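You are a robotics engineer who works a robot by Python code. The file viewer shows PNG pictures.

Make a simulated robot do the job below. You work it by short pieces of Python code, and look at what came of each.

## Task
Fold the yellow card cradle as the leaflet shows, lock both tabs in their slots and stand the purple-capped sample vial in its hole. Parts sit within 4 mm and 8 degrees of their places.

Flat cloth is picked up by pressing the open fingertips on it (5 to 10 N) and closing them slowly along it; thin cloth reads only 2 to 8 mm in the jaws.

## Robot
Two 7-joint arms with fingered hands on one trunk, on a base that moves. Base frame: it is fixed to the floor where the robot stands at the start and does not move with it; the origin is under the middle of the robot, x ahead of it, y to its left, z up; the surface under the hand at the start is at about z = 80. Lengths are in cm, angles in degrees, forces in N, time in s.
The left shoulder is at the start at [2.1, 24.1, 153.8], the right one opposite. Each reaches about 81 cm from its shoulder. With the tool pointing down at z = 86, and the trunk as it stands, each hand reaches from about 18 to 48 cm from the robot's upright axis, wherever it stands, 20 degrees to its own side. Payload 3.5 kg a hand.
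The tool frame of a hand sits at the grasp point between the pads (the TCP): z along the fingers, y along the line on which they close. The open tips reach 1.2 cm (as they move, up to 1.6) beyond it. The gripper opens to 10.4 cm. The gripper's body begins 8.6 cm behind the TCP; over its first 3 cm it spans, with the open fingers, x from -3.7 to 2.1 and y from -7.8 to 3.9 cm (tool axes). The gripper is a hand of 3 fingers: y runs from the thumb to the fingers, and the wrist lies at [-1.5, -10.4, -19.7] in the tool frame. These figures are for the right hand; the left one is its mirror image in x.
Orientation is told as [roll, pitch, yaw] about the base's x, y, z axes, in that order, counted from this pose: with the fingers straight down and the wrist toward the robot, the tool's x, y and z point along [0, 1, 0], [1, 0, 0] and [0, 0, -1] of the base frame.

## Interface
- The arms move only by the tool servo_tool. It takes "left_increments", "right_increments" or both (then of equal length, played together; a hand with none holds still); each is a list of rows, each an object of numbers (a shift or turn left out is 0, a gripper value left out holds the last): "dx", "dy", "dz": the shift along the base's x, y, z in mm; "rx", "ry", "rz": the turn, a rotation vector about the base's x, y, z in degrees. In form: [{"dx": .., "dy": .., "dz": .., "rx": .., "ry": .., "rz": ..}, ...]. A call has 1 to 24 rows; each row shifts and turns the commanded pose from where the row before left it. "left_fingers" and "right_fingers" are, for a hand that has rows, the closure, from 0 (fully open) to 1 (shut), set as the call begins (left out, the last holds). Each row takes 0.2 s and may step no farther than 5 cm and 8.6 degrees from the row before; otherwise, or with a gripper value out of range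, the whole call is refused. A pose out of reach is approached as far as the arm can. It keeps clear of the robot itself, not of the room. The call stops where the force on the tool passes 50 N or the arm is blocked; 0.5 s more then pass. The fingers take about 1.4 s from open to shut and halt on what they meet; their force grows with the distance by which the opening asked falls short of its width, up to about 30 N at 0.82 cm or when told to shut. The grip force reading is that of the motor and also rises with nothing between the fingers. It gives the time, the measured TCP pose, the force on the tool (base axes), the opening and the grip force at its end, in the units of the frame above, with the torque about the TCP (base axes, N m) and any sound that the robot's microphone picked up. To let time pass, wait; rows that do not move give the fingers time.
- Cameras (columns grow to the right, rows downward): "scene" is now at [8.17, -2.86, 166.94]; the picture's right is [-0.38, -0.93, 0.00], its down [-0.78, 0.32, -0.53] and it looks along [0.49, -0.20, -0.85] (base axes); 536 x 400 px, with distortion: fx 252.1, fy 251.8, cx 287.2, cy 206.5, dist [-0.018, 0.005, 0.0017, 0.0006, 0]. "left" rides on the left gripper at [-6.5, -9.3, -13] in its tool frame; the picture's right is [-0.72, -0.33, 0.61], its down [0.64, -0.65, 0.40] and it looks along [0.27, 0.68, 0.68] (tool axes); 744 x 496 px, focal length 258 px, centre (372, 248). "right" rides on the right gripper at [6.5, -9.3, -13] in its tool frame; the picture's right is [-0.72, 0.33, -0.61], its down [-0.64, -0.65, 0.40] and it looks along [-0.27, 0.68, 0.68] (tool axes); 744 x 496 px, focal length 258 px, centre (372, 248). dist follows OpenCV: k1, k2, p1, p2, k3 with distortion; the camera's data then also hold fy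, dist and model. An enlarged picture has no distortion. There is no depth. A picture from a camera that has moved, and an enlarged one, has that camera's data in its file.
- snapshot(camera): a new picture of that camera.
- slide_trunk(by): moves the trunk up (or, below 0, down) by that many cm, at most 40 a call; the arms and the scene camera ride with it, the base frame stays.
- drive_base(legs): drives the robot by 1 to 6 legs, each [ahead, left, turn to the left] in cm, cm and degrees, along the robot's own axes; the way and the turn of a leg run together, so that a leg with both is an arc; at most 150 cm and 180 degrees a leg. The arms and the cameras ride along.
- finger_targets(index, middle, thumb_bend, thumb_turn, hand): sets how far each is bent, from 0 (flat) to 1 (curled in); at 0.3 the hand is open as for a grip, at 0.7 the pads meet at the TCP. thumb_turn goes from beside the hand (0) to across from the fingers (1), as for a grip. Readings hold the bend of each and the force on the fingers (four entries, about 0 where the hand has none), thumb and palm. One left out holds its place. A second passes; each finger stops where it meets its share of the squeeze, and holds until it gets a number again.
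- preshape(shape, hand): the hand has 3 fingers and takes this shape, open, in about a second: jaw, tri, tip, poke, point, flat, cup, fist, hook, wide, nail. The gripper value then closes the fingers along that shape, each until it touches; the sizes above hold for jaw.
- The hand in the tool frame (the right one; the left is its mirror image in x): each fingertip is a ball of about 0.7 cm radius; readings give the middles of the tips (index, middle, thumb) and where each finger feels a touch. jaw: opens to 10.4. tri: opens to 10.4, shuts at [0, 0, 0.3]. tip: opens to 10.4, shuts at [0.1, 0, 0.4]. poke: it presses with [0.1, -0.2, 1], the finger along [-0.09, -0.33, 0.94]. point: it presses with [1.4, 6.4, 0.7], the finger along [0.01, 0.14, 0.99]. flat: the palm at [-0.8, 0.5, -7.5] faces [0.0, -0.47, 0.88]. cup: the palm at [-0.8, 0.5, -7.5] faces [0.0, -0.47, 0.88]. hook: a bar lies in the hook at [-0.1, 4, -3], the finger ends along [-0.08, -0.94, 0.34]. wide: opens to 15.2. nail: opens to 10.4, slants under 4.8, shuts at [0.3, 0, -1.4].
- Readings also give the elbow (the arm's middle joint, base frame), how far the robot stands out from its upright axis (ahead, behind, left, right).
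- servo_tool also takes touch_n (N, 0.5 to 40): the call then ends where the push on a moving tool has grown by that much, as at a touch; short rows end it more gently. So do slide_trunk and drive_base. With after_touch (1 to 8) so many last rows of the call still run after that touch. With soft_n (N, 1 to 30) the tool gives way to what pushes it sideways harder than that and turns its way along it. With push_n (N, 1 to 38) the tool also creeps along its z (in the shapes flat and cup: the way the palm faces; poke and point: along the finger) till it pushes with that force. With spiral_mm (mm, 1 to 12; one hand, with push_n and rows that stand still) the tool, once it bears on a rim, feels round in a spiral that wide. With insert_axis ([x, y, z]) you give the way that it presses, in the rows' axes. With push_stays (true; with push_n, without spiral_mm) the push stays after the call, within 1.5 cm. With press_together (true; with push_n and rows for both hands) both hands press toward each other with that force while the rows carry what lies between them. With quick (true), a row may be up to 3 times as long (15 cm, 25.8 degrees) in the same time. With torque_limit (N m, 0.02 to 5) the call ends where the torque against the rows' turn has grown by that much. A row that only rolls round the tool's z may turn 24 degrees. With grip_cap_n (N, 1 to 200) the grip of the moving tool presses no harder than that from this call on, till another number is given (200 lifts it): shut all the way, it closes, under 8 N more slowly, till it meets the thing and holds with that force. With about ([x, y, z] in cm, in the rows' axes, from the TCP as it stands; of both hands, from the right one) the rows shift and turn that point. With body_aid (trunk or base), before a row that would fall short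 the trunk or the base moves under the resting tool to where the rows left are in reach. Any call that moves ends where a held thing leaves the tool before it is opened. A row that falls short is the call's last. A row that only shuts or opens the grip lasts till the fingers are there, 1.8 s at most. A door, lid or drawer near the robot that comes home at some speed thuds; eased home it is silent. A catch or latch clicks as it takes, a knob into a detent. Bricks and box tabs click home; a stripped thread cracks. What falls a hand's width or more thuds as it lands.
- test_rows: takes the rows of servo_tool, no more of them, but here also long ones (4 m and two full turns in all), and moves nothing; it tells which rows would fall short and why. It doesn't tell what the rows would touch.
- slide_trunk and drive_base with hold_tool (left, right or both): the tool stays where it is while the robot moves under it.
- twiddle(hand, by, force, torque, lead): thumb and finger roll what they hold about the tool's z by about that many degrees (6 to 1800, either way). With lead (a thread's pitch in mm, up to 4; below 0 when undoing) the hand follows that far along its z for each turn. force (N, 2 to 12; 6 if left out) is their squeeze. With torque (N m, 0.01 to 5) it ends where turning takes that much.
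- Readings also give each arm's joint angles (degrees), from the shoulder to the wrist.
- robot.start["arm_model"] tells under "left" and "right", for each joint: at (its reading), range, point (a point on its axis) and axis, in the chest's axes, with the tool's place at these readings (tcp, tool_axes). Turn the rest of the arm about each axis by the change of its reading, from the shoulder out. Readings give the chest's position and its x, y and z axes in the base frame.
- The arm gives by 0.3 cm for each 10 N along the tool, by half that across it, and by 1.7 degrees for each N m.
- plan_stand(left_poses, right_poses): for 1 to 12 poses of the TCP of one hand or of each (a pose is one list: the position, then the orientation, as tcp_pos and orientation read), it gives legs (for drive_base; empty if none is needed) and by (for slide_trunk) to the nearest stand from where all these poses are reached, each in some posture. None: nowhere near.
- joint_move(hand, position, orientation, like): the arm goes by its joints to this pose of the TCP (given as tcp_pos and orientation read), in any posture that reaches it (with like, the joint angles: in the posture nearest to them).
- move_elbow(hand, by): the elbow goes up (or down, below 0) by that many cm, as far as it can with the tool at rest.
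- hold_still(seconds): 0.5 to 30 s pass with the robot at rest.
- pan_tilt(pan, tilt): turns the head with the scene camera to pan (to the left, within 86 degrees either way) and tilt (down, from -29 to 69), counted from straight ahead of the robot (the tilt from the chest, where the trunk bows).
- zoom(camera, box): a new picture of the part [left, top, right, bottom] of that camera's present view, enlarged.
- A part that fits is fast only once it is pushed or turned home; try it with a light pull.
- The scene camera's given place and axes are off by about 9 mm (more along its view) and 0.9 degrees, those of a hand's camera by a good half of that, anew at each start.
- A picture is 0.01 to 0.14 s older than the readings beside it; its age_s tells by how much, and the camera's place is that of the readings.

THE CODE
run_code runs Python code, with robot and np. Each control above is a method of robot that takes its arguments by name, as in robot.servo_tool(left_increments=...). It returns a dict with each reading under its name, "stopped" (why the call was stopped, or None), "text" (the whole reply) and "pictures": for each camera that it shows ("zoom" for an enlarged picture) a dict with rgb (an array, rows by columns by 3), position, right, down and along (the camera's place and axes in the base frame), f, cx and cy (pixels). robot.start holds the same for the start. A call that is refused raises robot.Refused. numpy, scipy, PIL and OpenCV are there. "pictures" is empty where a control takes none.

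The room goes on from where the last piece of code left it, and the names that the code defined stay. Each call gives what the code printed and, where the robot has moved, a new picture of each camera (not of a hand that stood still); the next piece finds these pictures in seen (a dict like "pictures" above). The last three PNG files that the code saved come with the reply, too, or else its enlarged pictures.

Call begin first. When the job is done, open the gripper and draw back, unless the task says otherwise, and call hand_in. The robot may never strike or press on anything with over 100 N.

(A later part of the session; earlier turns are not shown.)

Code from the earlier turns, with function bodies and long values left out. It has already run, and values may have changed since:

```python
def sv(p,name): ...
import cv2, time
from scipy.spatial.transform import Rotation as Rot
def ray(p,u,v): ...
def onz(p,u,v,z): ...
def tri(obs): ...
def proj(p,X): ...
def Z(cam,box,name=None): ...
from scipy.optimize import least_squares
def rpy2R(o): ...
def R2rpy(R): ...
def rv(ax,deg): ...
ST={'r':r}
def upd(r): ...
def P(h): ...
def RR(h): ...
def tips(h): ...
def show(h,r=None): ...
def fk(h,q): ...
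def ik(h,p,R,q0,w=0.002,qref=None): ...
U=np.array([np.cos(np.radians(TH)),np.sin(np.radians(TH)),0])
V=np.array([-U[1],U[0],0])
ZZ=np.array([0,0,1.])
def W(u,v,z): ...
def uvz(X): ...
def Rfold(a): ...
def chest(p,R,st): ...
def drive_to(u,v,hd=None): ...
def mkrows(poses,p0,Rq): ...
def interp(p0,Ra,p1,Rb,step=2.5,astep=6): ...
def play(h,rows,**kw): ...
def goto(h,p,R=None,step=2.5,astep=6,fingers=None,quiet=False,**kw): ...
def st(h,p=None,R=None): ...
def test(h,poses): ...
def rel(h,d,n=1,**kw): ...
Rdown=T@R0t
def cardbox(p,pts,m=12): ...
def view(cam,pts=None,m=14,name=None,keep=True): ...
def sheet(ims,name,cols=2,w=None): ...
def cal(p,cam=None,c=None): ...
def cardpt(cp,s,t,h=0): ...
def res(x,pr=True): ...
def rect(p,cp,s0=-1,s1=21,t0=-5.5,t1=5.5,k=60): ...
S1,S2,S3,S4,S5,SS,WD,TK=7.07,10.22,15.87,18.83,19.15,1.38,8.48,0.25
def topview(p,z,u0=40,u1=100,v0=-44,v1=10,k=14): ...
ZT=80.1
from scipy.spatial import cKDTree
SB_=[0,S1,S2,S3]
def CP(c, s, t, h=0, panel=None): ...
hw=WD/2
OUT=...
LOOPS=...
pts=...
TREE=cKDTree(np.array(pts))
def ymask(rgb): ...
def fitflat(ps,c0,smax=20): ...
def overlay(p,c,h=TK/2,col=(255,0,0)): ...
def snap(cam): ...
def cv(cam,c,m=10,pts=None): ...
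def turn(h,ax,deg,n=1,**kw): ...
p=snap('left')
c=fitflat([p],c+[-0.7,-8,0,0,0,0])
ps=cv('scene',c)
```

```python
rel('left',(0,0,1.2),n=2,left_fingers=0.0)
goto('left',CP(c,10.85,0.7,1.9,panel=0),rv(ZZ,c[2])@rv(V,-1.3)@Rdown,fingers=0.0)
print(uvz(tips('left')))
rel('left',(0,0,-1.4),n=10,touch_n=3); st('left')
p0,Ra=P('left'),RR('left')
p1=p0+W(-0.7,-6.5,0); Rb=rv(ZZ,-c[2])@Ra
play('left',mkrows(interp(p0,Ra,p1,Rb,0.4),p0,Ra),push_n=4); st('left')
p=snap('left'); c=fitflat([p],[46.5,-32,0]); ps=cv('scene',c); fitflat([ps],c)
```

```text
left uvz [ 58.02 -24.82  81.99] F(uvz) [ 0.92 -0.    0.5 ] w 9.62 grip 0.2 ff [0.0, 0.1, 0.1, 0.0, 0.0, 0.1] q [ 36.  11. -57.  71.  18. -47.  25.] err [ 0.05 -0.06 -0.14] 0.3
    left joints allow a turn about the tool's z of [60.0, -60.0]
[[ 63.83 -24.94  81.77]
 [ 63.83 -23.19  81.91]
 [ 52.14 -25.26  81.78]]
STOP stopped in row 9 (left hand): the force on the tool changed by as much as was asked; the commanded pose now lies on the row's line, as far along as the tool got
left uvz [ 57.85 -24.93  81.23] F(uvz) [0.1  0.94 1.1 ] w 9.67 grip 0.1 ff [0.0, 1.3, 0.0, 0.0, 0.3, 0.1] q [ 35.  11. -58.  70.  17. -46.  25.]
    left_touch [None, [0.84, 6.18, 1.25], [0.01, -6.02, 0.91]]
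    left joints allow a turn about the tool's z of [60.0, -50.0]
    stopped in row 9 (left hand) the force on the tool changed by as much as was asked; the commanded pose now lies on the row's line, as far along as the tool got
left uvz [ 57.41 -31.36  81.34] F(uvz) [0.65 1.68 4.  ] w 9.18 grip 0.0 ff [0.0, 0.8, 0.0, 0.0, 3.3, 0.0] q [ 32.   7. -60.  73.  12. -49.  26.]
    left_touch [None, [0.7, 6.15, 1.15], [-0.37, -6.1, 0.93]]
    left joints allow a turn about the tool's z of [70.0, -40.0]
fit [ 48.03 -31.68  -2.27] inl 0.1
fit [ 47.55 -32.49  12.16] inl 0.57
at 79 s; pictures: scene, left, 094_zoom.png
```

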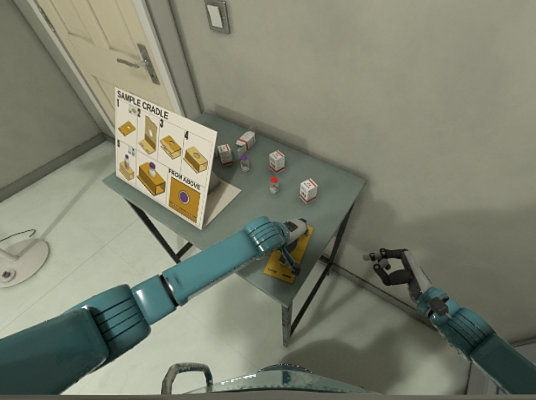

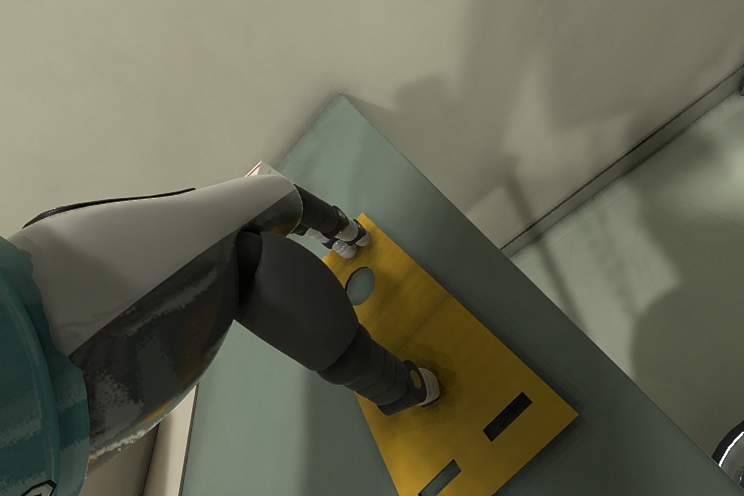

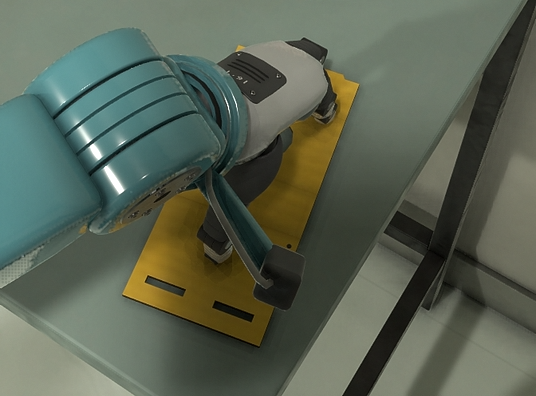

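```python
c=fitflat([snap('left')],[47.5,-32.5,12])
rel('left',(0,0,1.2),n=2,left_fingers=0.0)
goto('left',CP(c,10.85,0.3,1.9,panel=0),rv(ZZ,c[2])@rv(U,3)@rv(V,-0.3)@Rdown,fingers=0.0)
rel('left',(0,0,-1.4),n=10,touch_n=3); st('left')
p0,Ra=P('left'),RR('left'); piv=CP(c,0,0)
poses=[]
for k in range(1,13):
    Q=rv(ZZ,-12*k/12); poses.append((piv+Q@(p0-piv)+W(0,-1.0,0)*k/12,Q@Ra))
play('left',mkrows(poses,p0,Ra),push_n=4); st('left')
def multifit(ps,c0):
    return fitflat(ps,c0)
ps=cv('scene',c); c=fitflat([ps],[47.5,-33.3,2]); p=snap('left'); c=fitflat([p],c)
sheet([overlay(p,c),overlay(ps,c)],'z1.png')
```

```text
fit [ 47.43 -32.27  11.94] inl 0.47
left uvz [ 57.92 -29.64  82.2 ] F(uvz) [-0.64  0.58  0.  ] w 9.82 grip 0.0 ff [0.0, 0.0, 0.0, 0.1, 0.0, 0.0] q [ 31.   4. -56.  74.   1. -57.  37.] err [-0.07  0.09  0.08] 0.5
    left joints allow a turn about the tool's z of [80.0, -30.0]
STOP stopped in row 9 (left hand): the force on the tool changed by as much as was asked; the commanded pose now lies on the row's line, as far along as the tool got
left uvz [ 57.85 -29.61  81.34] F(uvz) [ 0.06 -0.29  0.  ] w 9.78 grip 0.1 ff [0.0, 0.0, 0.0, 0.0, 0.3, 0.0] q [ 31.   3. -57.  71.  -0. -55.  37.]
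    left joints allow a turn about the tool's z of [80.0, -30.0]
    stopped in row 9 (left hand) the force on the tool changed by as much as was asked; the commanded pose now lies on the row's line, as far along as the tool got
left uvz [ 58.27 -32.89  81.23] F(uvz) [-0.79  2.18  3.8 ] w 10.32 grip 0.1 ff [0.0, 4.5, 0.0, 0.0, 0.0, 0.1] q [ 33.   3. -60.  70.   7. -51.  27.]
    left_touch [None, [0.7, 6.23, 1.24], None]
    left joints allow a turn about the tool's z of [70.0, -30.0]
fit [ 47.54 -33.57   3.85] inl 0.57
fit [ 47.37 -33.33   3.64] inl 0.56
at 89 s; pictures: scene, left, z1.png
```

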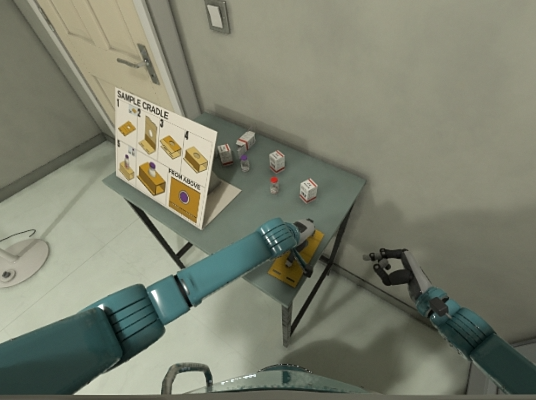

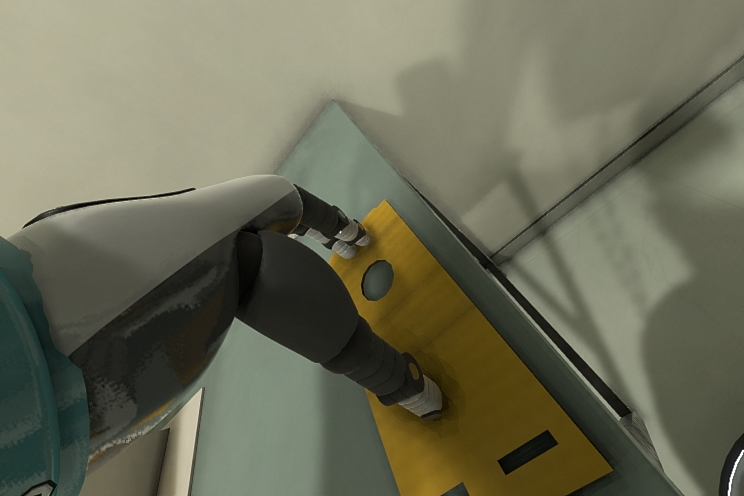

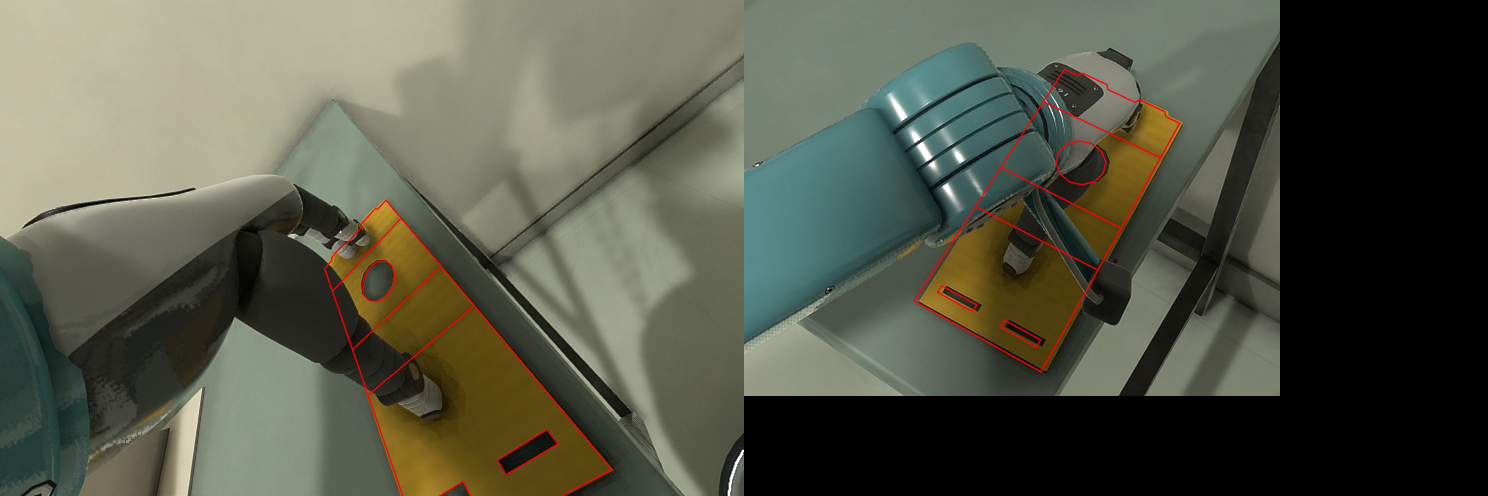

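```python
def slide(dv,dyaw,pitch=0,du=0,push=4):
    global c
    p0,Ra=P('left'),RR('left'); piv=CP(c,0,0); n=int(max(4,abs(dv)/0.3)); poses=[]
    for k in range(1,n+1):
        Q=rv(ZZ,dyaw*k/n); poses.append((piv+Q@(p0-piv)+W(du,dv,0)*k/n,Q@rv(V,pitch*min(1,2*k/n))@Ra))
    play('left',mkrows(poses,p0,Ra),push_n=push); st('left')
    c=fitflat([snap('left')],c+[du,dv*0.85,dyaw*0.7,0,0,0])
slide(-2.0,-2,pitch=-0.4)
```

```text
left uvz [ 58.33 -35.26  81.19] F(uvz) [0.4  1.42 4.  ] w 9.59 grip 0.0 ff [0.0, 3.4, 0.0, 0.1, 0.7, 0.0] q [ 32.   1. -61.  70.   6. -51.  28.]
    left_touch [None, [0.63, 6.23, 1.13], [-0.03, -6.08, 0.8]]
    left joints allow a turn about the tool's z of [70.0, -20.0]
fit [ 47.5  -35.09   2.02] inl 0.49
at 92 s; pictures: scene, left
```

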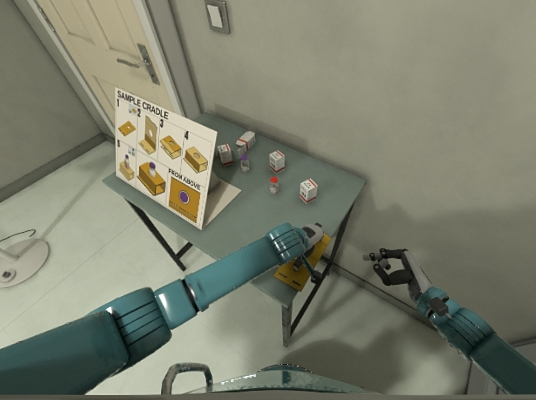

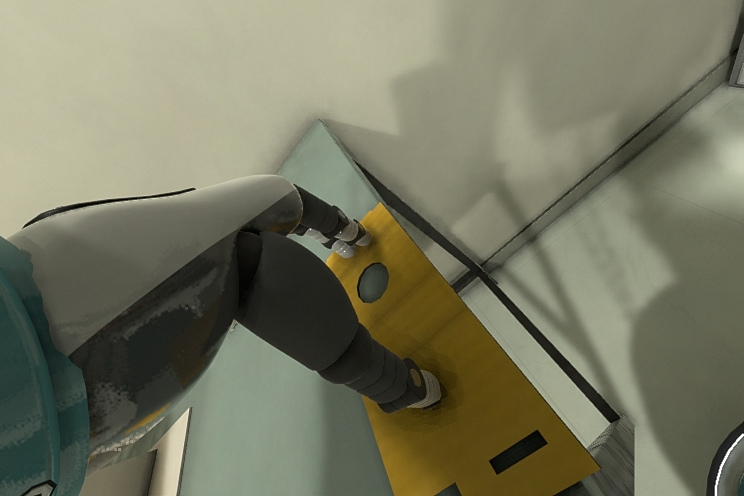

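```python
slide(-1.55,-2.2,pitch=0.1)
rel('left',(0,0,3),n=4,left_fingers=0.0)
goto('left',W(48,-29,90),rv(ZZ,20)@Rdown)
upd(robot.preshape(shape='poke',hand='left'))
pl=cv('left',c); ps=cv('scene',c); fitflat([ps],c); c=fitflat([pl],c)
sheet([overlay(pl,c),overlay(ps,c)],'z1.png')
```

```text
left uvz [ 58.25 -37.37  81.3 ] F(uvz) [0.39 1.01 3.3 ] w 9.62 grip 0.0 ff [0.0, 2.5, 0.1, 0.0, 0.6, 0.1] q [ 32.  -1. -62.  70.   6. -51.  26.]
    left_touch [None, [0.75, 6.29, 1.14], [-0.02, -5.78, 0.9]]
    left joints allow a turn about the tool's z of [70.0, -20.0]
fit [ 47.66 -36.14   0.24] inl 0.46
left uvz [ 47.99 -28.85  90.06] F(uvz) [-0.37  0.74  0.2 ] w 9.84 grip 0.1 ff [0.0, 0.0, 0.1, 0.0, 0.0, 0.0] q [ 20.  17. -51. 111.  -1. -79.  42.] err [-0.01  0.15  0.06] 0.5
    left joints allow a turn about the tool's z of [220.0, -50.0]
fit [ 47.7  -36.45   0.12] inl 0.9
fit [ 47.68 -36.38   0.07] inl 0.98
at 101 s; pictures: scene, left, z1.png
```

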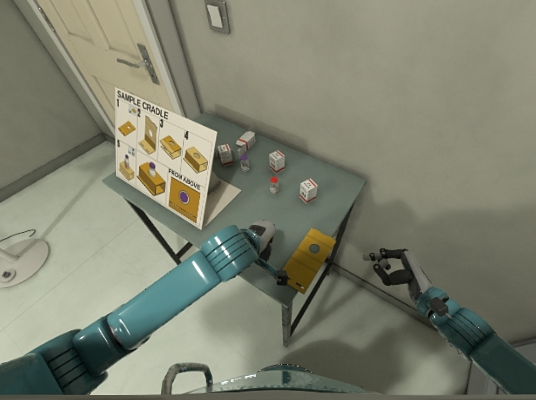

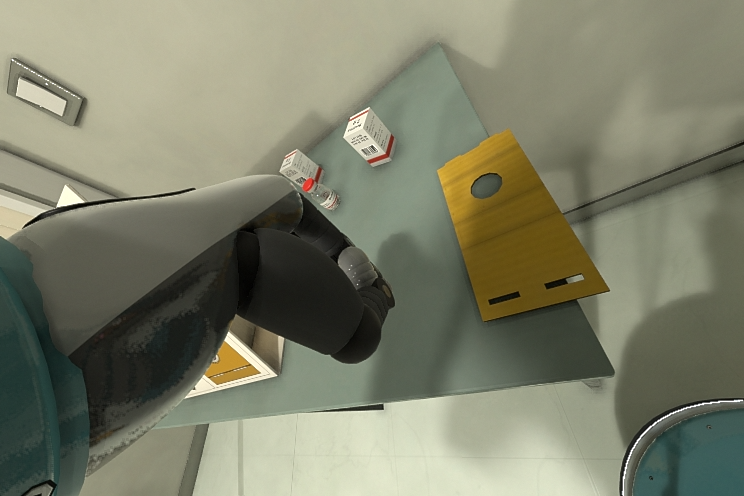

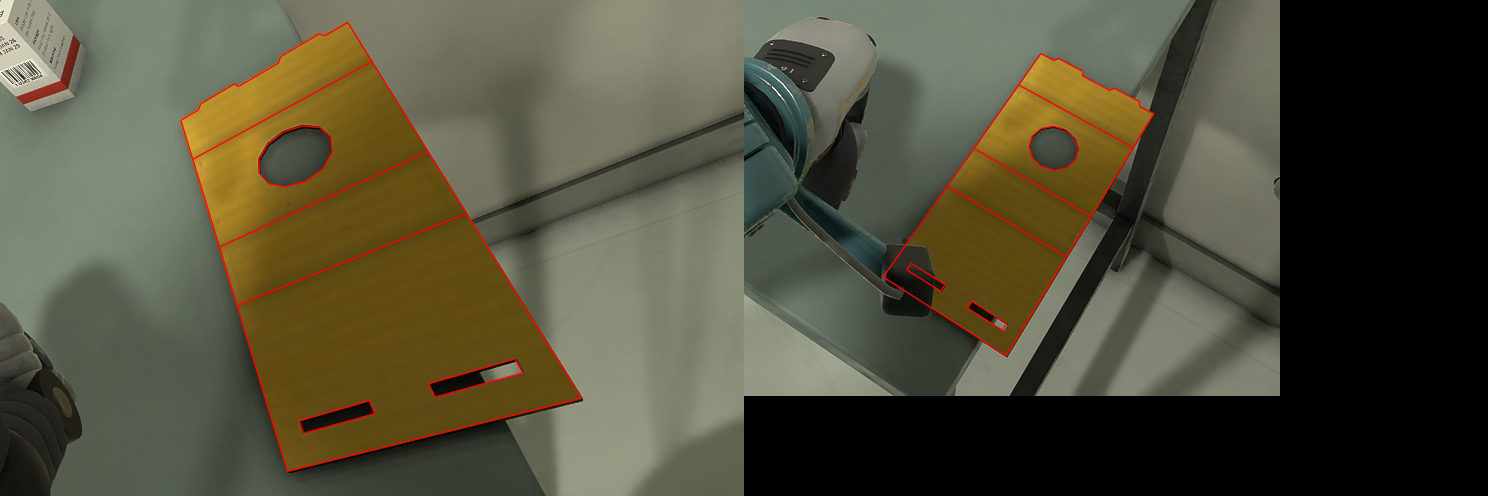

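```python
upd(robot.preshape(shape='jaw',hand='right'))
goto('right',W(58,-49,86),Rfold(45),fingers=0.7)
upd(robot.slide_trunk(by=-7,hold_tool='both')); print(ST['r']['chest position'])
goto('right',W(57,-46,80.3),Rfold(0),fingers=0.7)
for f in [0.6,0.7,0.8,0.9,1.0]:
    r=upd(robot.servo_tool(right_increments=[{}]*4,right_fingers=f,grip_cap_n=8)); print(f,r['right_width'],r['right_bend'],r['right_fingertips'],r['right_finger forces'],r['right_grip_force'])
pts=[P('right')+W(a,b,d) for a in (-4,4) for b in (-7,5) for d in (-4,4)]
sheet([cv('left',c,pts=pts),cv('right',c,pts=[P('right')+W(a,b,d) for a in (-3,3) for b in (-3,6) for d in (-2,2)])],'z1.png')
```

```text
right uvz [ 57.98 -49.02  86.02] F(uvz) [ 0.22 -0.05  0.9 ] w 3.15 grip 0.0 ff [0.1, 0.0, 0.0, 0.1, 0.0, 0.0] q [-17.  35. -26.  97.  26.   1. 124.] err [-0.02 -0.02  0.02] 0.1
    right joints allow a turn about the tool's z of [30.0, -90.0]
[8.24, -55.53, 125.03]
right uvz [ 56.93 -46.07  80.22] F(uvz) [-0.22 -0.87 -0.1 ] w 3.15 grip 0.1 ff [0.0, 0.0, 0.0, 0.0, 0.1, 0.0] q [  2.  50. -42. 104.  75. -19. 132.] err [-0.07 -0.07 -0.08] 0.4
    right joints allow a turn about the tool's z of [120.0, -150.0]
0.6 4.11 [0.54, 0.54, 0.54, 1.0] [[0.57, 2.78, 0.3], [-1.11, 2.84, 0.39], [-0.04, -2.85, 0.33]] [0.0, 0.1, 0.0, 0.1, 0.0, 0.1] 0.0
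0.7 3.12 [0.58, 0.58, 0.58, 1.0] [[0.55, 2.29, 0.4], [-1.08, 2.31, 0.39], [-0.02, -2.42, 0.35]] [0.0, 0.1, 0.0, 0.0, 0.0, 0.0] 0.0
0.8 2.18 [0.63, 0.62, 0.62, 1.0] [[0.59, 1.71, 0.41], [-1.15, 1.78, 0.41], [0.0, -1.81, 0.38]] [0.0, 0.0, 0.0, 0.1, 0.0, 0.0] 0.0
0.9 1.02 [0.65, 0.66, 0.65, 1.0] [[0.57, 1.32, 0.37], [-1.04, 1.2, 0.42], [-0.01, -1.3, 0.36]] [0.0, 0.0, 0.0, 0.0, 0.0, 0.1] 0.0
1.0 0.0 [0.7, 0.71, 0.7, 1.0] [[0.62, 0.31, 0.43], [-1.09, 0.17, 0.35], [-0.04, -0.55, 0.28]] [0.0, 0.1, 0.0, 0.0, 0.1, 0.0] 7.5
at 116 s; pictures: scene, right, z1.png
```

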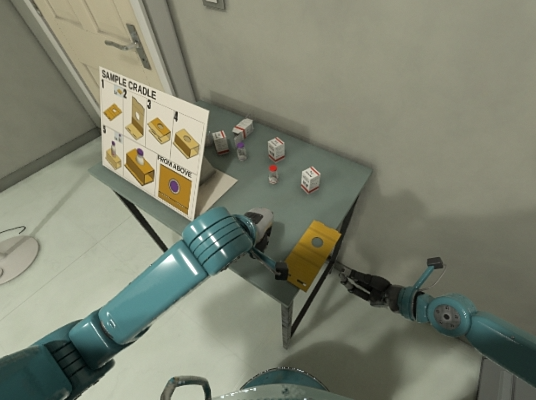

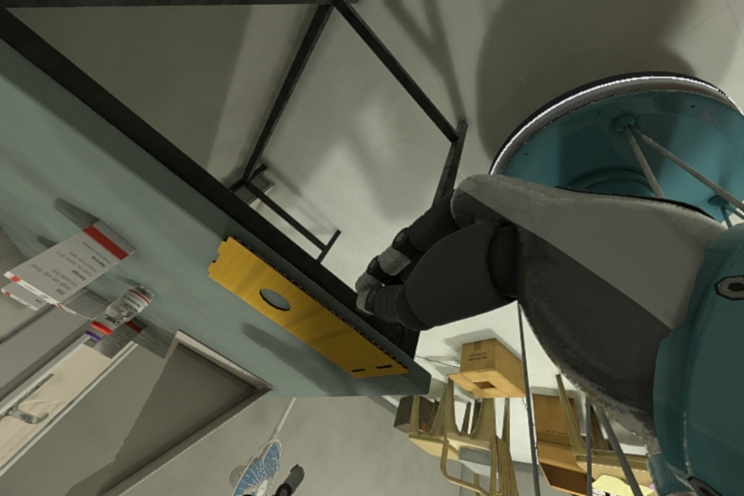

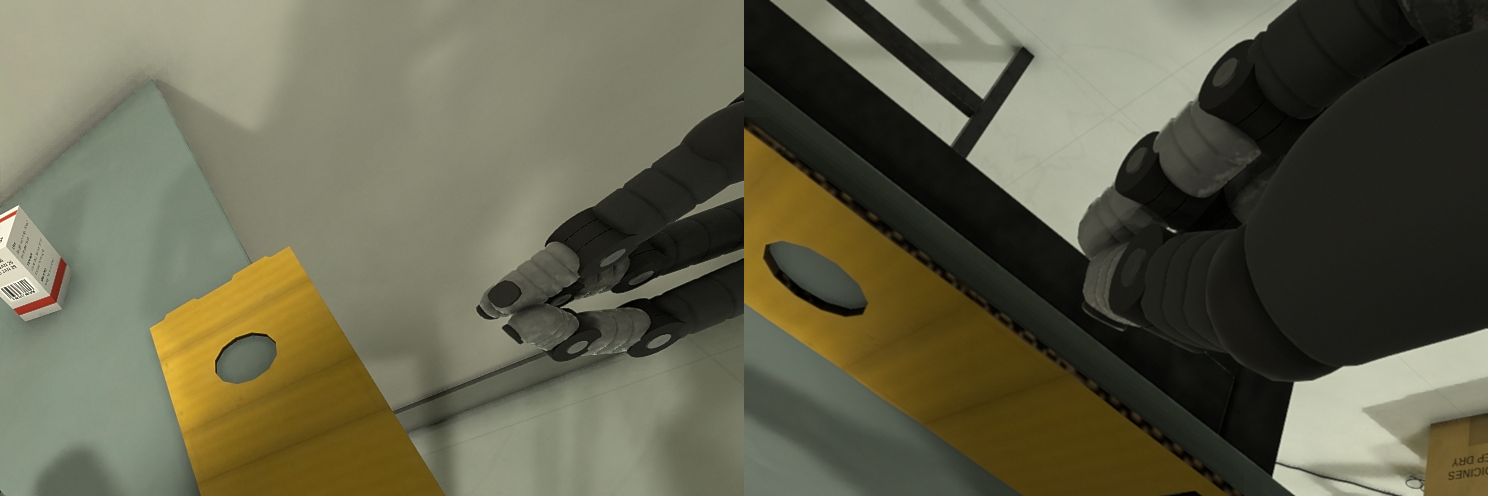

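```python
Rhold=rv(U,-50)@Rdown
BALL=np.array([-0.27,0.35,0.38])
def holdpose(c,s=4.6,d=0.8,up=0,R=None):
    R=Rhold if R is None else R
    return CP(c,s,hw-d,TK/2+0.7+up)-R@BALL
goto('left',holdpose(c,up=5)+W(0,2,0),Rhold)
goto('left',holdpose(c,up=1.0),Rhold); print(uvz(tips('left')))
def grip_pose(c,s,t=-3.9,flip=False):
    pn=int(np.searchsorted([S1,S2,S3],s)); a=float(np.sum(c[3:3+pn]))
    return CP(c,s,t,0), rv(ZZ,c[2])@Rfold(a-180*(pn>=2 or flip))
def C(c,a1=None,a2=None,a3=None):
    c=np.array(c,float)
    for i,a in enumerate((a1,a2,a3)):
        if a is not None: c[3+i]=a
    return c
test('right',[grip_pose(C(c,a),8.95) for a in range(0,131,10)])
pts=[P('left')+W(a,b,d) for a in (-7,5) for b in (-4,9) for d in (-2,7)]
upd(robot.pan_tilt(pan=0,tilt=58))
sheet([cv('scene',c,pts=pts),cv('right',c,pts=pts)],'z1.png')
```

```text
left uvz [ 51.77 -30.53  86.01] F(uvz) [ 0.24 -0.15 -0.6 ] w 0.01 grip 0.1 ff [0.1, 0.0, 0.1, 0.1, 0.0, 0.2] q [ 24.  18. -30.  87.  75. -60.   0.] err [-0.15 -0.06 -0.08] 0.1
    left joints allow a turn about the tool's z of [70.0, -150.0]
left uvz [ 52.07 -32.36  81.72] F(uvz) [-0.02  0.1   0.2 ] w 0.01 grip 0.1 ff [0.0, 0.1, 0.0, 0.0, 0.0, 0.0] q [ 22.  14. -32.  80.  75. -56.  -7.] err [ 0.14  0.11 -0.37] 0.2
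    left joints allow a turn about the tool's z of [60.0, -140.0]
[[ 52.21 -32.74  81.68]
 [ 51.71 -28.13  84.06]
 [ 51.73 -29.53  84.78]]
every row is in reach
right fingertips at the last pose, as now bent (base frame): [[43.6, -50.5, 82.3], [44.6, -50.8, 80.9], [43.4, -50.6, 81.3]]
at 120 s; pictures: scene, left, z1.png
```

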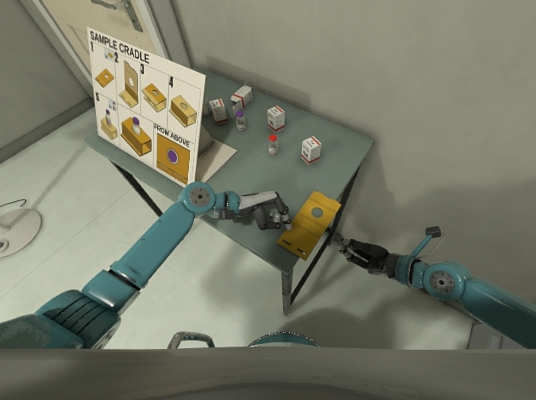

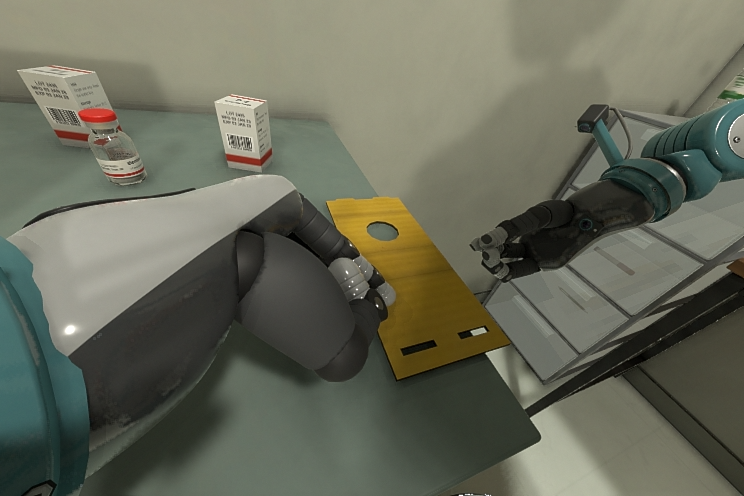

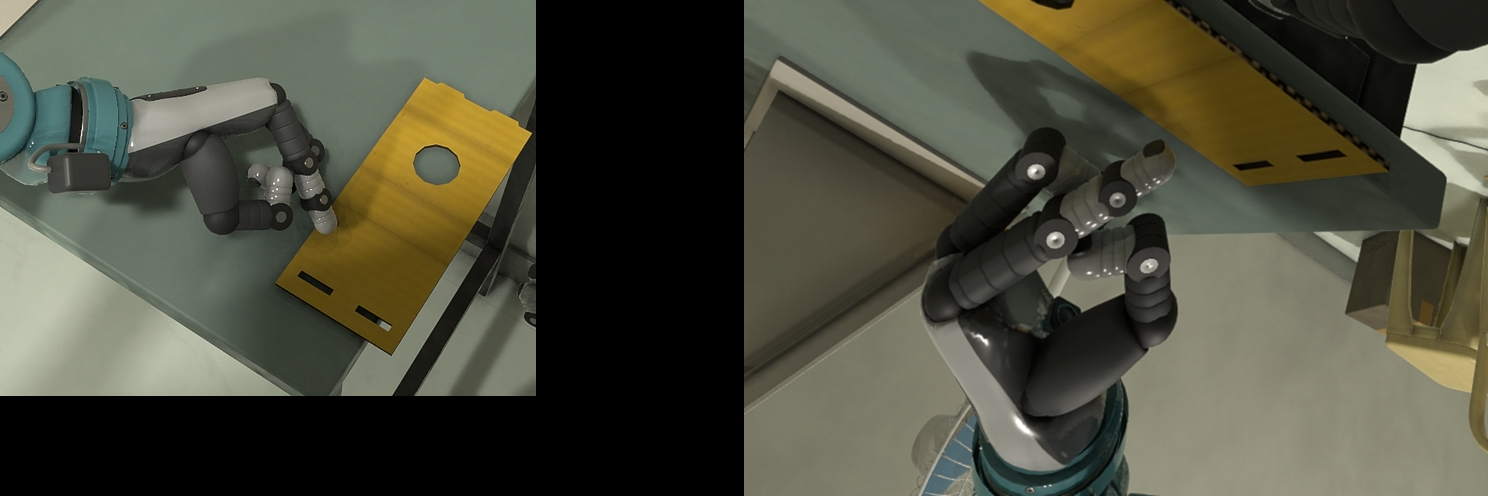

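```python
a=cv('scene',c,pts=pts); b=cv('right',c,pts=pts)
def loc(X,c): return uvz(rv(ZZ,-c[2])@(X-W(c[0],c[1],ZT)))
for n,q1,q2 in [('thumb IP',(281,216),(405,266)),('DIP',(325,200),(373,199)),('PIP',(311,163),(311,240)),('tip',(325,222),(410,168))]:
    X,e=tri([(a,*q1),(b,*q2)]); print(n,loc(X,c),e,'tool',RR('left').T@(X-P('left')))
print(loc(tips('left')[0],c))
```

```text
thumb IP [2.42 5.25 4.5 ] [0.04, 0.04] tool [-1.41 -1.98 -2.77]
DIP [5.34 3.95 3.45] [0.08, 0.08] tool [-1.43  0.94 -1.1 ]
PIP [6.18 5.54 5.27] [0.07, 0.07] tool [-1.8   1.78 -3.5 ]
tip [4.7  3.51 1.97] [0.09, 0.09] tool [-0.58  0.31  0.18]
[4.54 3.65 1.6 ]
at 120 s; pictures: 142_zoom.png, 144_zoom.png
```

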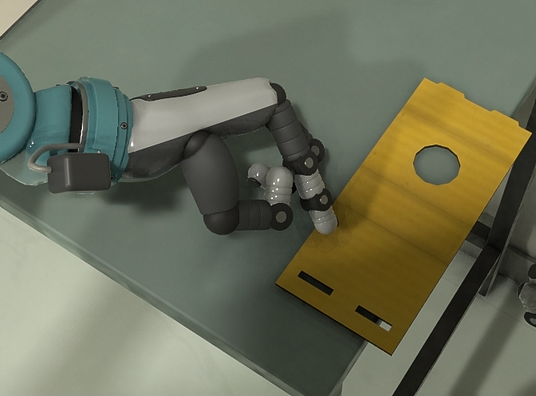

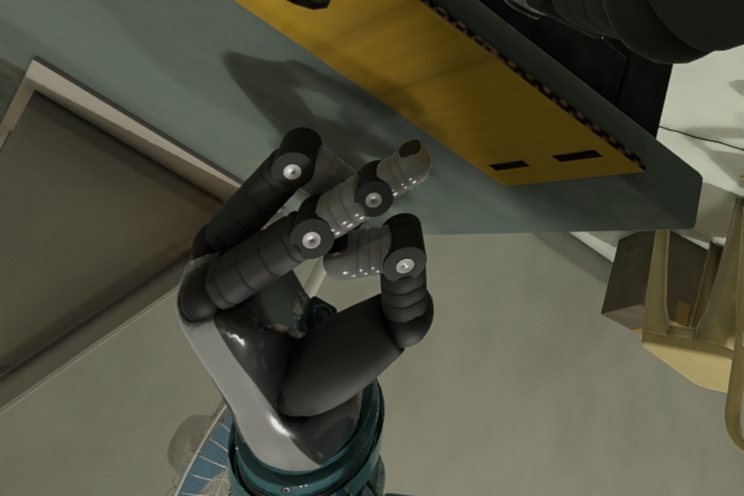

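```python
X,e=tri([(a,318,150),(b,291,172)]); print('mid PIP',loc(X,c),e,RR('left').T@(X-P('left')))
Rhold=rv(U,-54)@Rdown
goto('left',holdpose(c,d=0.75,up=0.7),Rhold); print(loc(tips('left')[0],c))
def press(h,target,idx=0,step=0.08,maxn=14):
    for k in range(maxn):
        r=upd(robot.servo_tool(**{h+'_increments':[{'dz':-step*10},{},{}]}))
        ff=r[h+'_finger forces']; print(k,loc(tips(h)[idx],c),uvz(r[h+'_force']),ff)
        if sum(ff)>=target: break
    return r
rel('left',(0,0,-0.35),n=2)
r=press('left',5); print(r.get('left_touch'))
```

```text
mid PIP [8.   6.21 3.64] [0.03, 0.03] [-0.12  3.59 -2.97]
left uvz [ 52.07 -32.43  81.97] F(uvz) [0.27 0.16 1.  ] w 0.01 grip 0.0 ff [0.0, 0.1, 0.0, 0.1, 0.0, 0.1] q [ 22.  14. -30.  77.  79. -57. -10.] err [ 0.15 -0.01  0.22] 0.2
    left joints allow a turn about the tool's z of [50.0, -140.0]
[4.54 3.56 1.85]
0 [4.34 3.39 1.55] [-0.09 -0.53 -0.5 ] [0.0, 0.0, 0.1, 0.0, 0.1, 0.0]
1 [4.34 3.4  1.55] [ 0.13 -0.59 -0.3 ] [0.0, 0.0, 0.0, 0.1, 0.0, 0.0]
2 [4.37 3.6  1.46] [-0.38  0.33 -0.1 ] [0.0, 0.0, 0.0, 0.1, 0.1, 0.0]
3 [4.38 3.59 1.47] [-0.34  0.13  0.2 ] [0.1, 0.1, 0.0, 0.0, 0.0, 0.1]
4 [4.44 3.41 1.21] [0.17 0.14 0.1 ] [0.0, 0.0, 0.0, 0.0, 0.0, 0.0]
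5 [4.5  3.62 1.07] [-0.57  0.28 -0.9 ] [0.1, 0.0, 0.0, 0.1, 0.0, 0.0]
6 [4.45 3.62 1.06] [-0.08 -1.04  1.1 ] [0.0, 0.0, 0.0, 0.1, 0.1, 0.1]
7 [4.47 3.6  1.08] [ 0.    0.92 -0.4 ] [0.0, 0.0, 0.0, 0.0, 0.1, 0.0]
8 [4.28 3.64 1.05] [ 0.06 -0.29  0.4 ] [0.3, 0.0, 0.0, 0.1, 0.1, 0.1]
9 [4.4  3.61 0.92] [ 0.63 -0.99  2.3 ] [2.4, 0.0, 0.0, 0.0, 0.0, 0.1]
10 [4.37 3.61 0.92] [ 1.02 -0.9   4.2 ] [4.4, 0.1, 0.0, 0.1, 0.0, 0.0]
11 [4.28 3.41 0.97] [ 0.18 -0.37  5.5 ] [6.1, 0.0, 0.0, 0.0, 0.1, 0.0]
[[0.36, 0.1, 1.03], None, None]
at 130 s; pictures: scene, right, left
```

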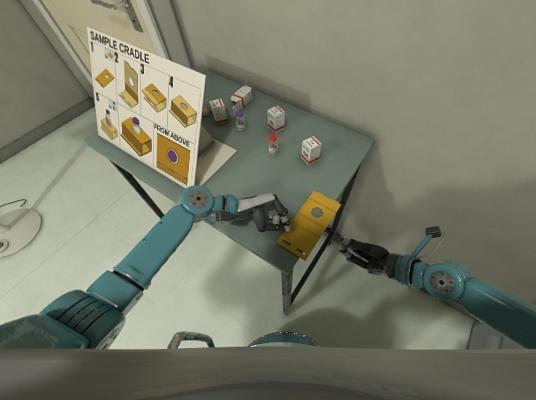

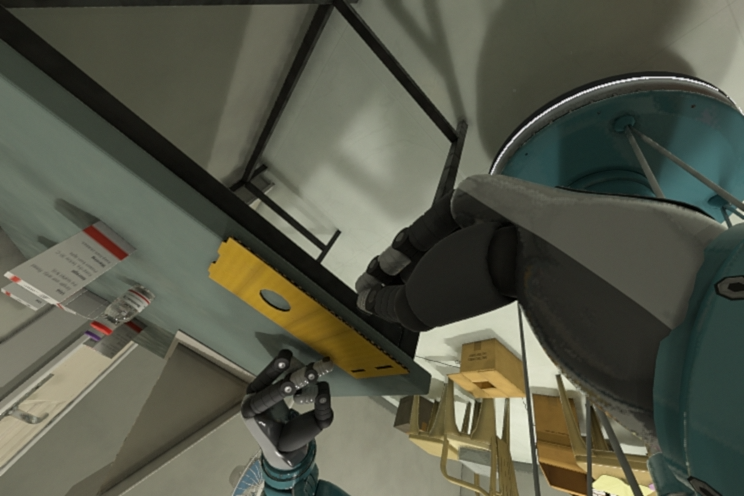

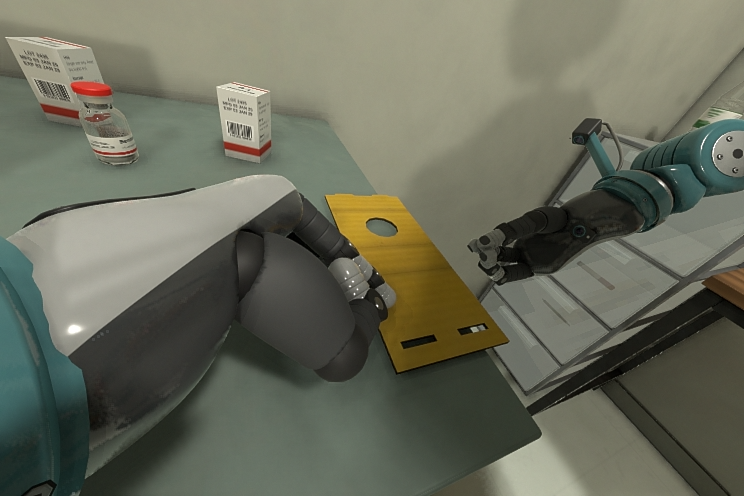

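```python
CMD={}
def sync(h): CMD[h]=[P(h),RR(h),1]
def blend(h):
    p,R,n=CMD[h]; g=1/(min(n,7)+1)
    CMD[h]=[p+g*(P(h)-p),Rot.from_rotvec(g*Rot.from_matrix(RR(h)@R.T).as_rotvec()).as_matrix()@R,n+1]
def path(h,poses,free=False,fingers=None,quiet=False,settle=0,**kw):
    if fingers is not None: kw[h+'_fingers']=fingers
    rows=mkrows(poses,CMD[h][0],CMD[h][1])+[{}]*settle
    r=play(h,rows,**kw); p,R=poses[-1]
    if r['stopped']: sync(h)
    else: CMD[h][0],CMD[h][1]=np.array(p),R
    if not quiet: st(h,p,R)
    if free and not r['stopped']: blend(h)
    return r
def go(h,p,R=None,step=2.0,astep=6,free=True,**kw):
    R=CMD[h][1] if R is None else R
    return path(h,interp(CMD[h][0],CMD[h][1],np.array(p,float),R,step,astep),free=free,**kw)
sync('left'); sync('right')
for t in [-8.5,-7.5,-6.8,-6.2,-5.8]:
    go('right',*grip_pose(c,8.95,t),fingers=0.82,quiet=(t!=-5.8),settle=1)
go('right',*grip_pose(c,8.95,-4.0),step=0.4,settle=1)
print(np.array([loc(x,c) for x in tips('right')]))
def near(cam,X,d=3): return cv(cam,c,pts=[X+W(a,b,e) for a in (-d,d) for b in (-d,d) for e in (-d,d)],m=0)
sheet([near('left',P('right')),near('right',P('right'),2),near('scene',P('right'))],'z1.png')
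```

```text
right uvz [ 56.55 -42.17  80.17] F(uvz) [-0.41 -0.91  0.3 ] w 1.89 grip 0.1 ff [0.0, 0.0, 0.0, 0.0, 0.0, 0.0] q [  4.  42. -41. 103.  64. -25. 140.] err [-0.09 -0.   -0.05] 0.3
    left_touch [[0.24, -0.62, 0.68], None, None]
    right joints allow a turn about the tool's z of [110.0, -150.0]
right uvz [ 56.65 -40.53  80.06] F(uvz) [0.13 0.34 0.4 ] w 1.89 grip 0.1 ff [0.0, 0.1, 0.0, 0.0, 0.1, 0.1] q [  5.  39. -41. 101.  61. -27. 141.] err [ 0.01 -0.16 -0.16] 0.3
    left_touch [[0.2, -0.73, 0.66], None, None]
    right joints allow a turn about the tool's z of [110.0, -150.0]
[[ 9.54 -3.76 -1.77]
 [ 7.79 -3.81 -1.77]
 [ 8.95 -3.84  1.62]]
at 135 s; pictures: scene, right, z1.png
```

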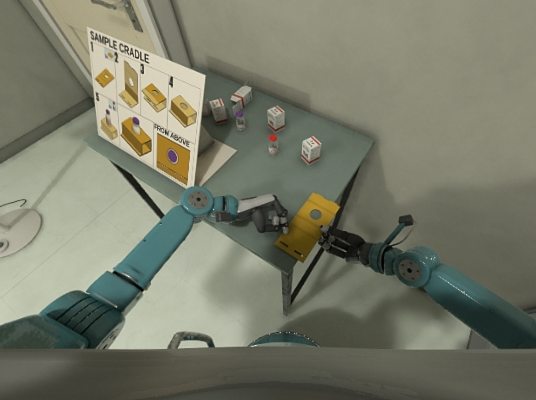

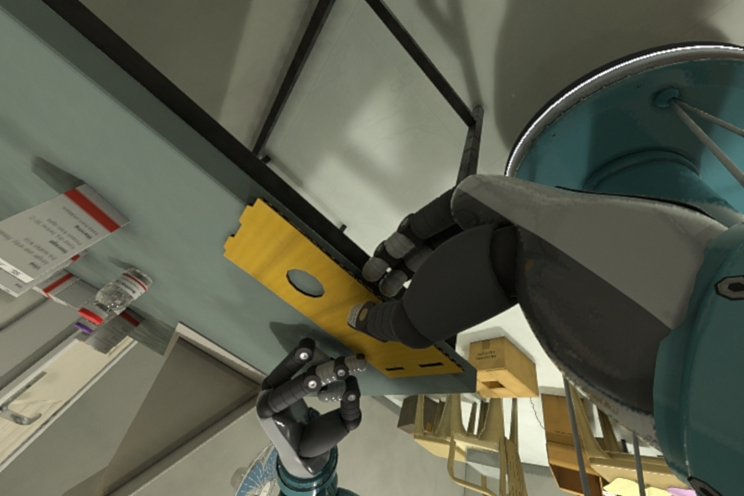

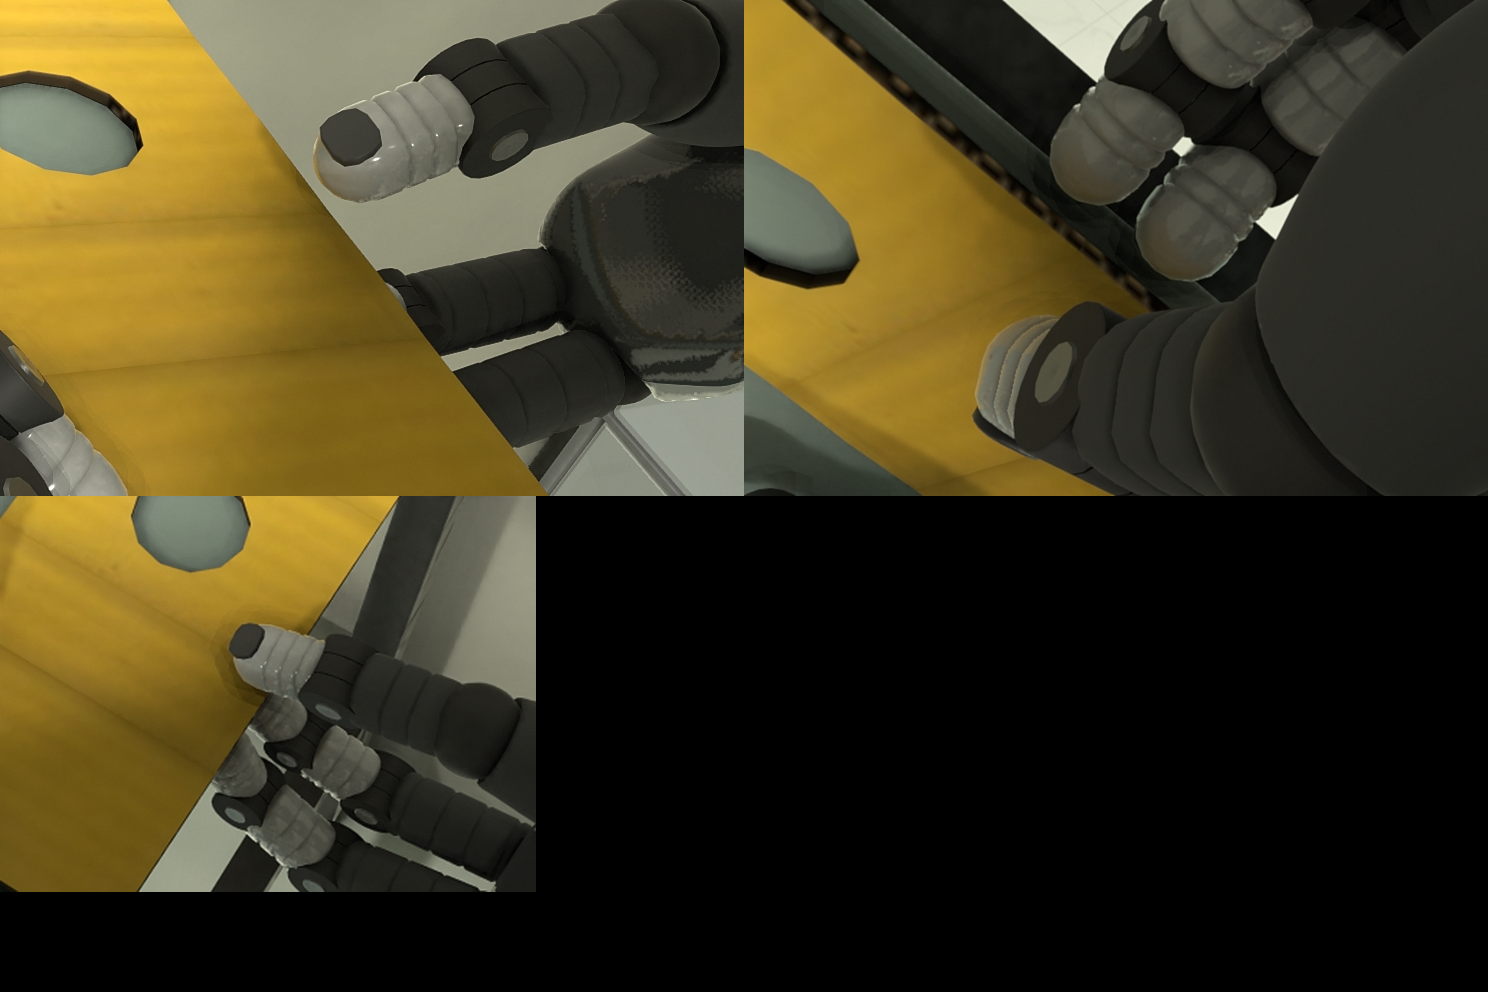

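```python
def lst():
    r=ST['r']; print('L tip',loc(tips('left')[0],c),r['left_fingertips'][0],'bend',r['left_bend'],'ff',r['left_finger forces'],'F',uvz(r['left_force']),r.get('left_touch'))
lst(); upd(robot.hold_still(seconds=2)); lst()
pl=cv('left',c); fitflat([pl],c)
sheet([overlay(pl,c),near('left',P('left'),2)],'z1.png')
```

```text
L tip [3.64 3.75 1.12] [-0.43, -0.7, -0.02] bend [0.74, 0.93, 1.0, 1.0] ff [1.8, 0.1, 0.0, 0.0, 0.1, 0.1] F [0.29 0.06 1.7 ] [[0.2, -0.73, 0.66], None, None]
L tip [3.52 3.81 1.15] [-0.43, -0.82, -0.09] bend [0.74, 0.93, 1.0, 1.0] ff [1.0, 0.0, 0.0, 0.0, 0.1, 0.1] F [0.01 0.41 1.4 ] [[0.16, -0.81, 0.71], None, None]
fit [ 46.79 -35.93  -0.81] inl 0.84
at 137 s; pictures: scene, right, z1.png
```

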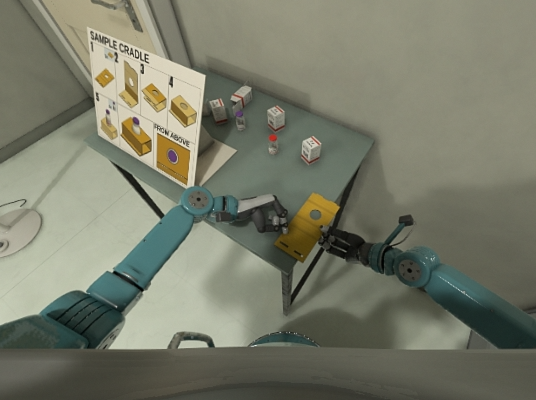

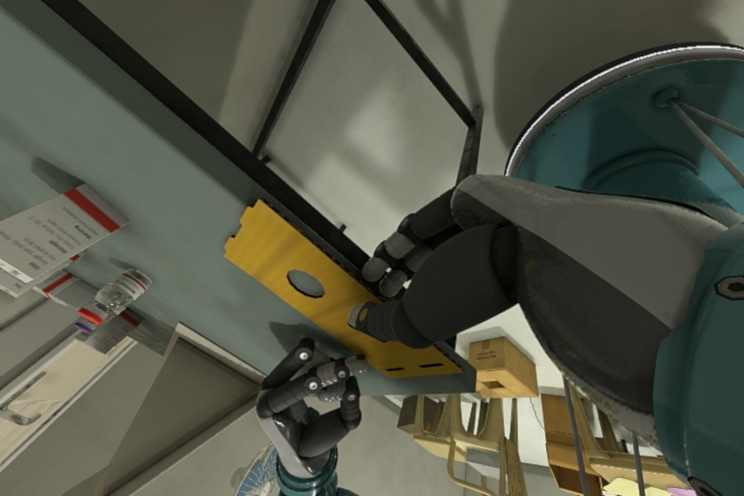

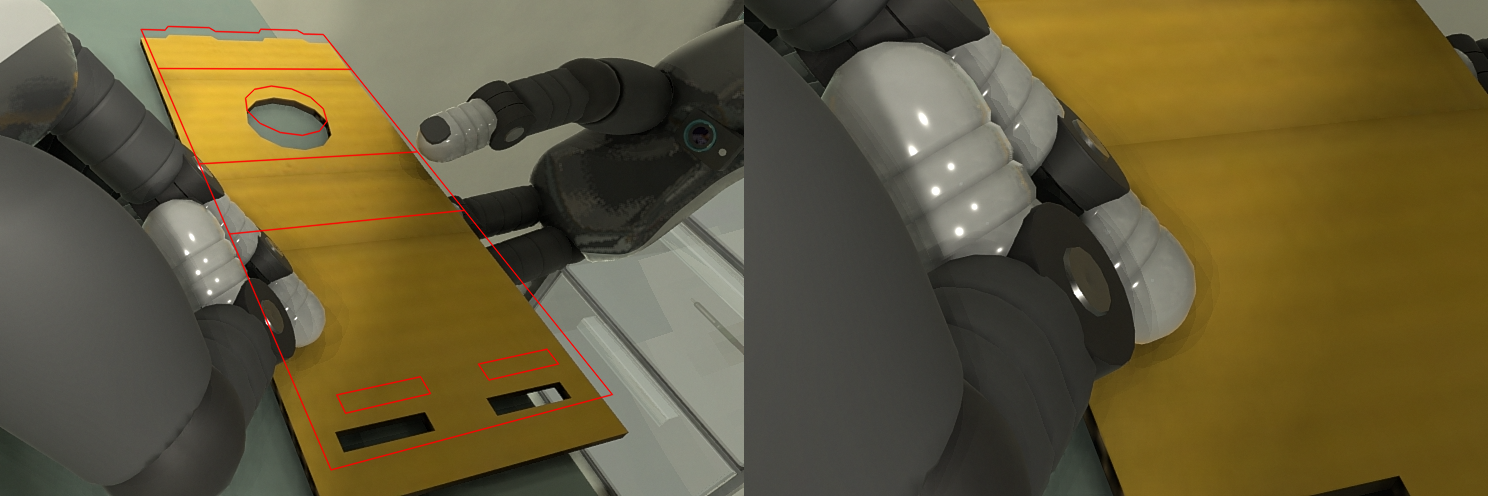

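```python
go('right',*grip_pose(c,8.95,-7),step=0.6,quiet=True)
go('left',CMD['left'][0]+W(0,0,1.5),step=0.5,free=False,quiet=True); lst()
sync('left'); go('left',CMD['left'][0]+W(-2,5,1.5),quiet=True); lst()
for ix in [0.3,0.15]:
    r=upd(robot.finger_targets(index=ix,middle=1.0,thumb_bend=1.0,thumb_turn=1.0,hand='left')); print(r['left_fingertips'],r['left_bend'],r['left_finger forces'],r['left_shape'])
pl=cv('left',c); c=fitflat([pl],[46.8,-35.9,-0.8])
pts=[P('left')+W(a,b,d) for a in (-7,8) for b in (-4,9) for d in (-2,7)]
a=cv('scene',c,pts=pts); b=cv('right',c,pts=pts); sheet([a,b],'z1.png')
```

```text
L tip [4.25 3.52 2.01] [-0.23, 0.02, 0.27] bend [0.71, 0.93, 1.0, 1.0] ff [0.0, 0.1, 0.0, 0.0, 0.0, 0.0] F [ 0.76 -0.65  0.8 ] None
L tip [2.24 8.63 3.73] [-0.32, -0.03, 0.38] bend [0.71, 0.93, 1.0, 1.0] ff [0.0, 0.0, 0.0, 0.1, 0.1, 0.1] F [ 0.4  -0.42  0.  ] None
[[-0.61, 5.35, 0.48], [0.94, -0.71, -5.8], [-0.97, 2.85, -3.34]] [0.33, 1.0, 0.95, 0.96] [0.0, 0.0, 0.0, 0.0, 0.0, 0.1] fingers
[[-0.86, 7.42, -0.52], [0.94, -0.71, -5.8], [-1.09, 3.57, -3.33]] [0.18, 1.0, 1.0, 0.93] [0.0, 0.0, 0.0, 0.0, 0.0, 0.0] fingers
fit [ 46.75 -35.71  -0.79] inl 0.85
at 143 s; pictures: scene, right, left, z1.png
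```

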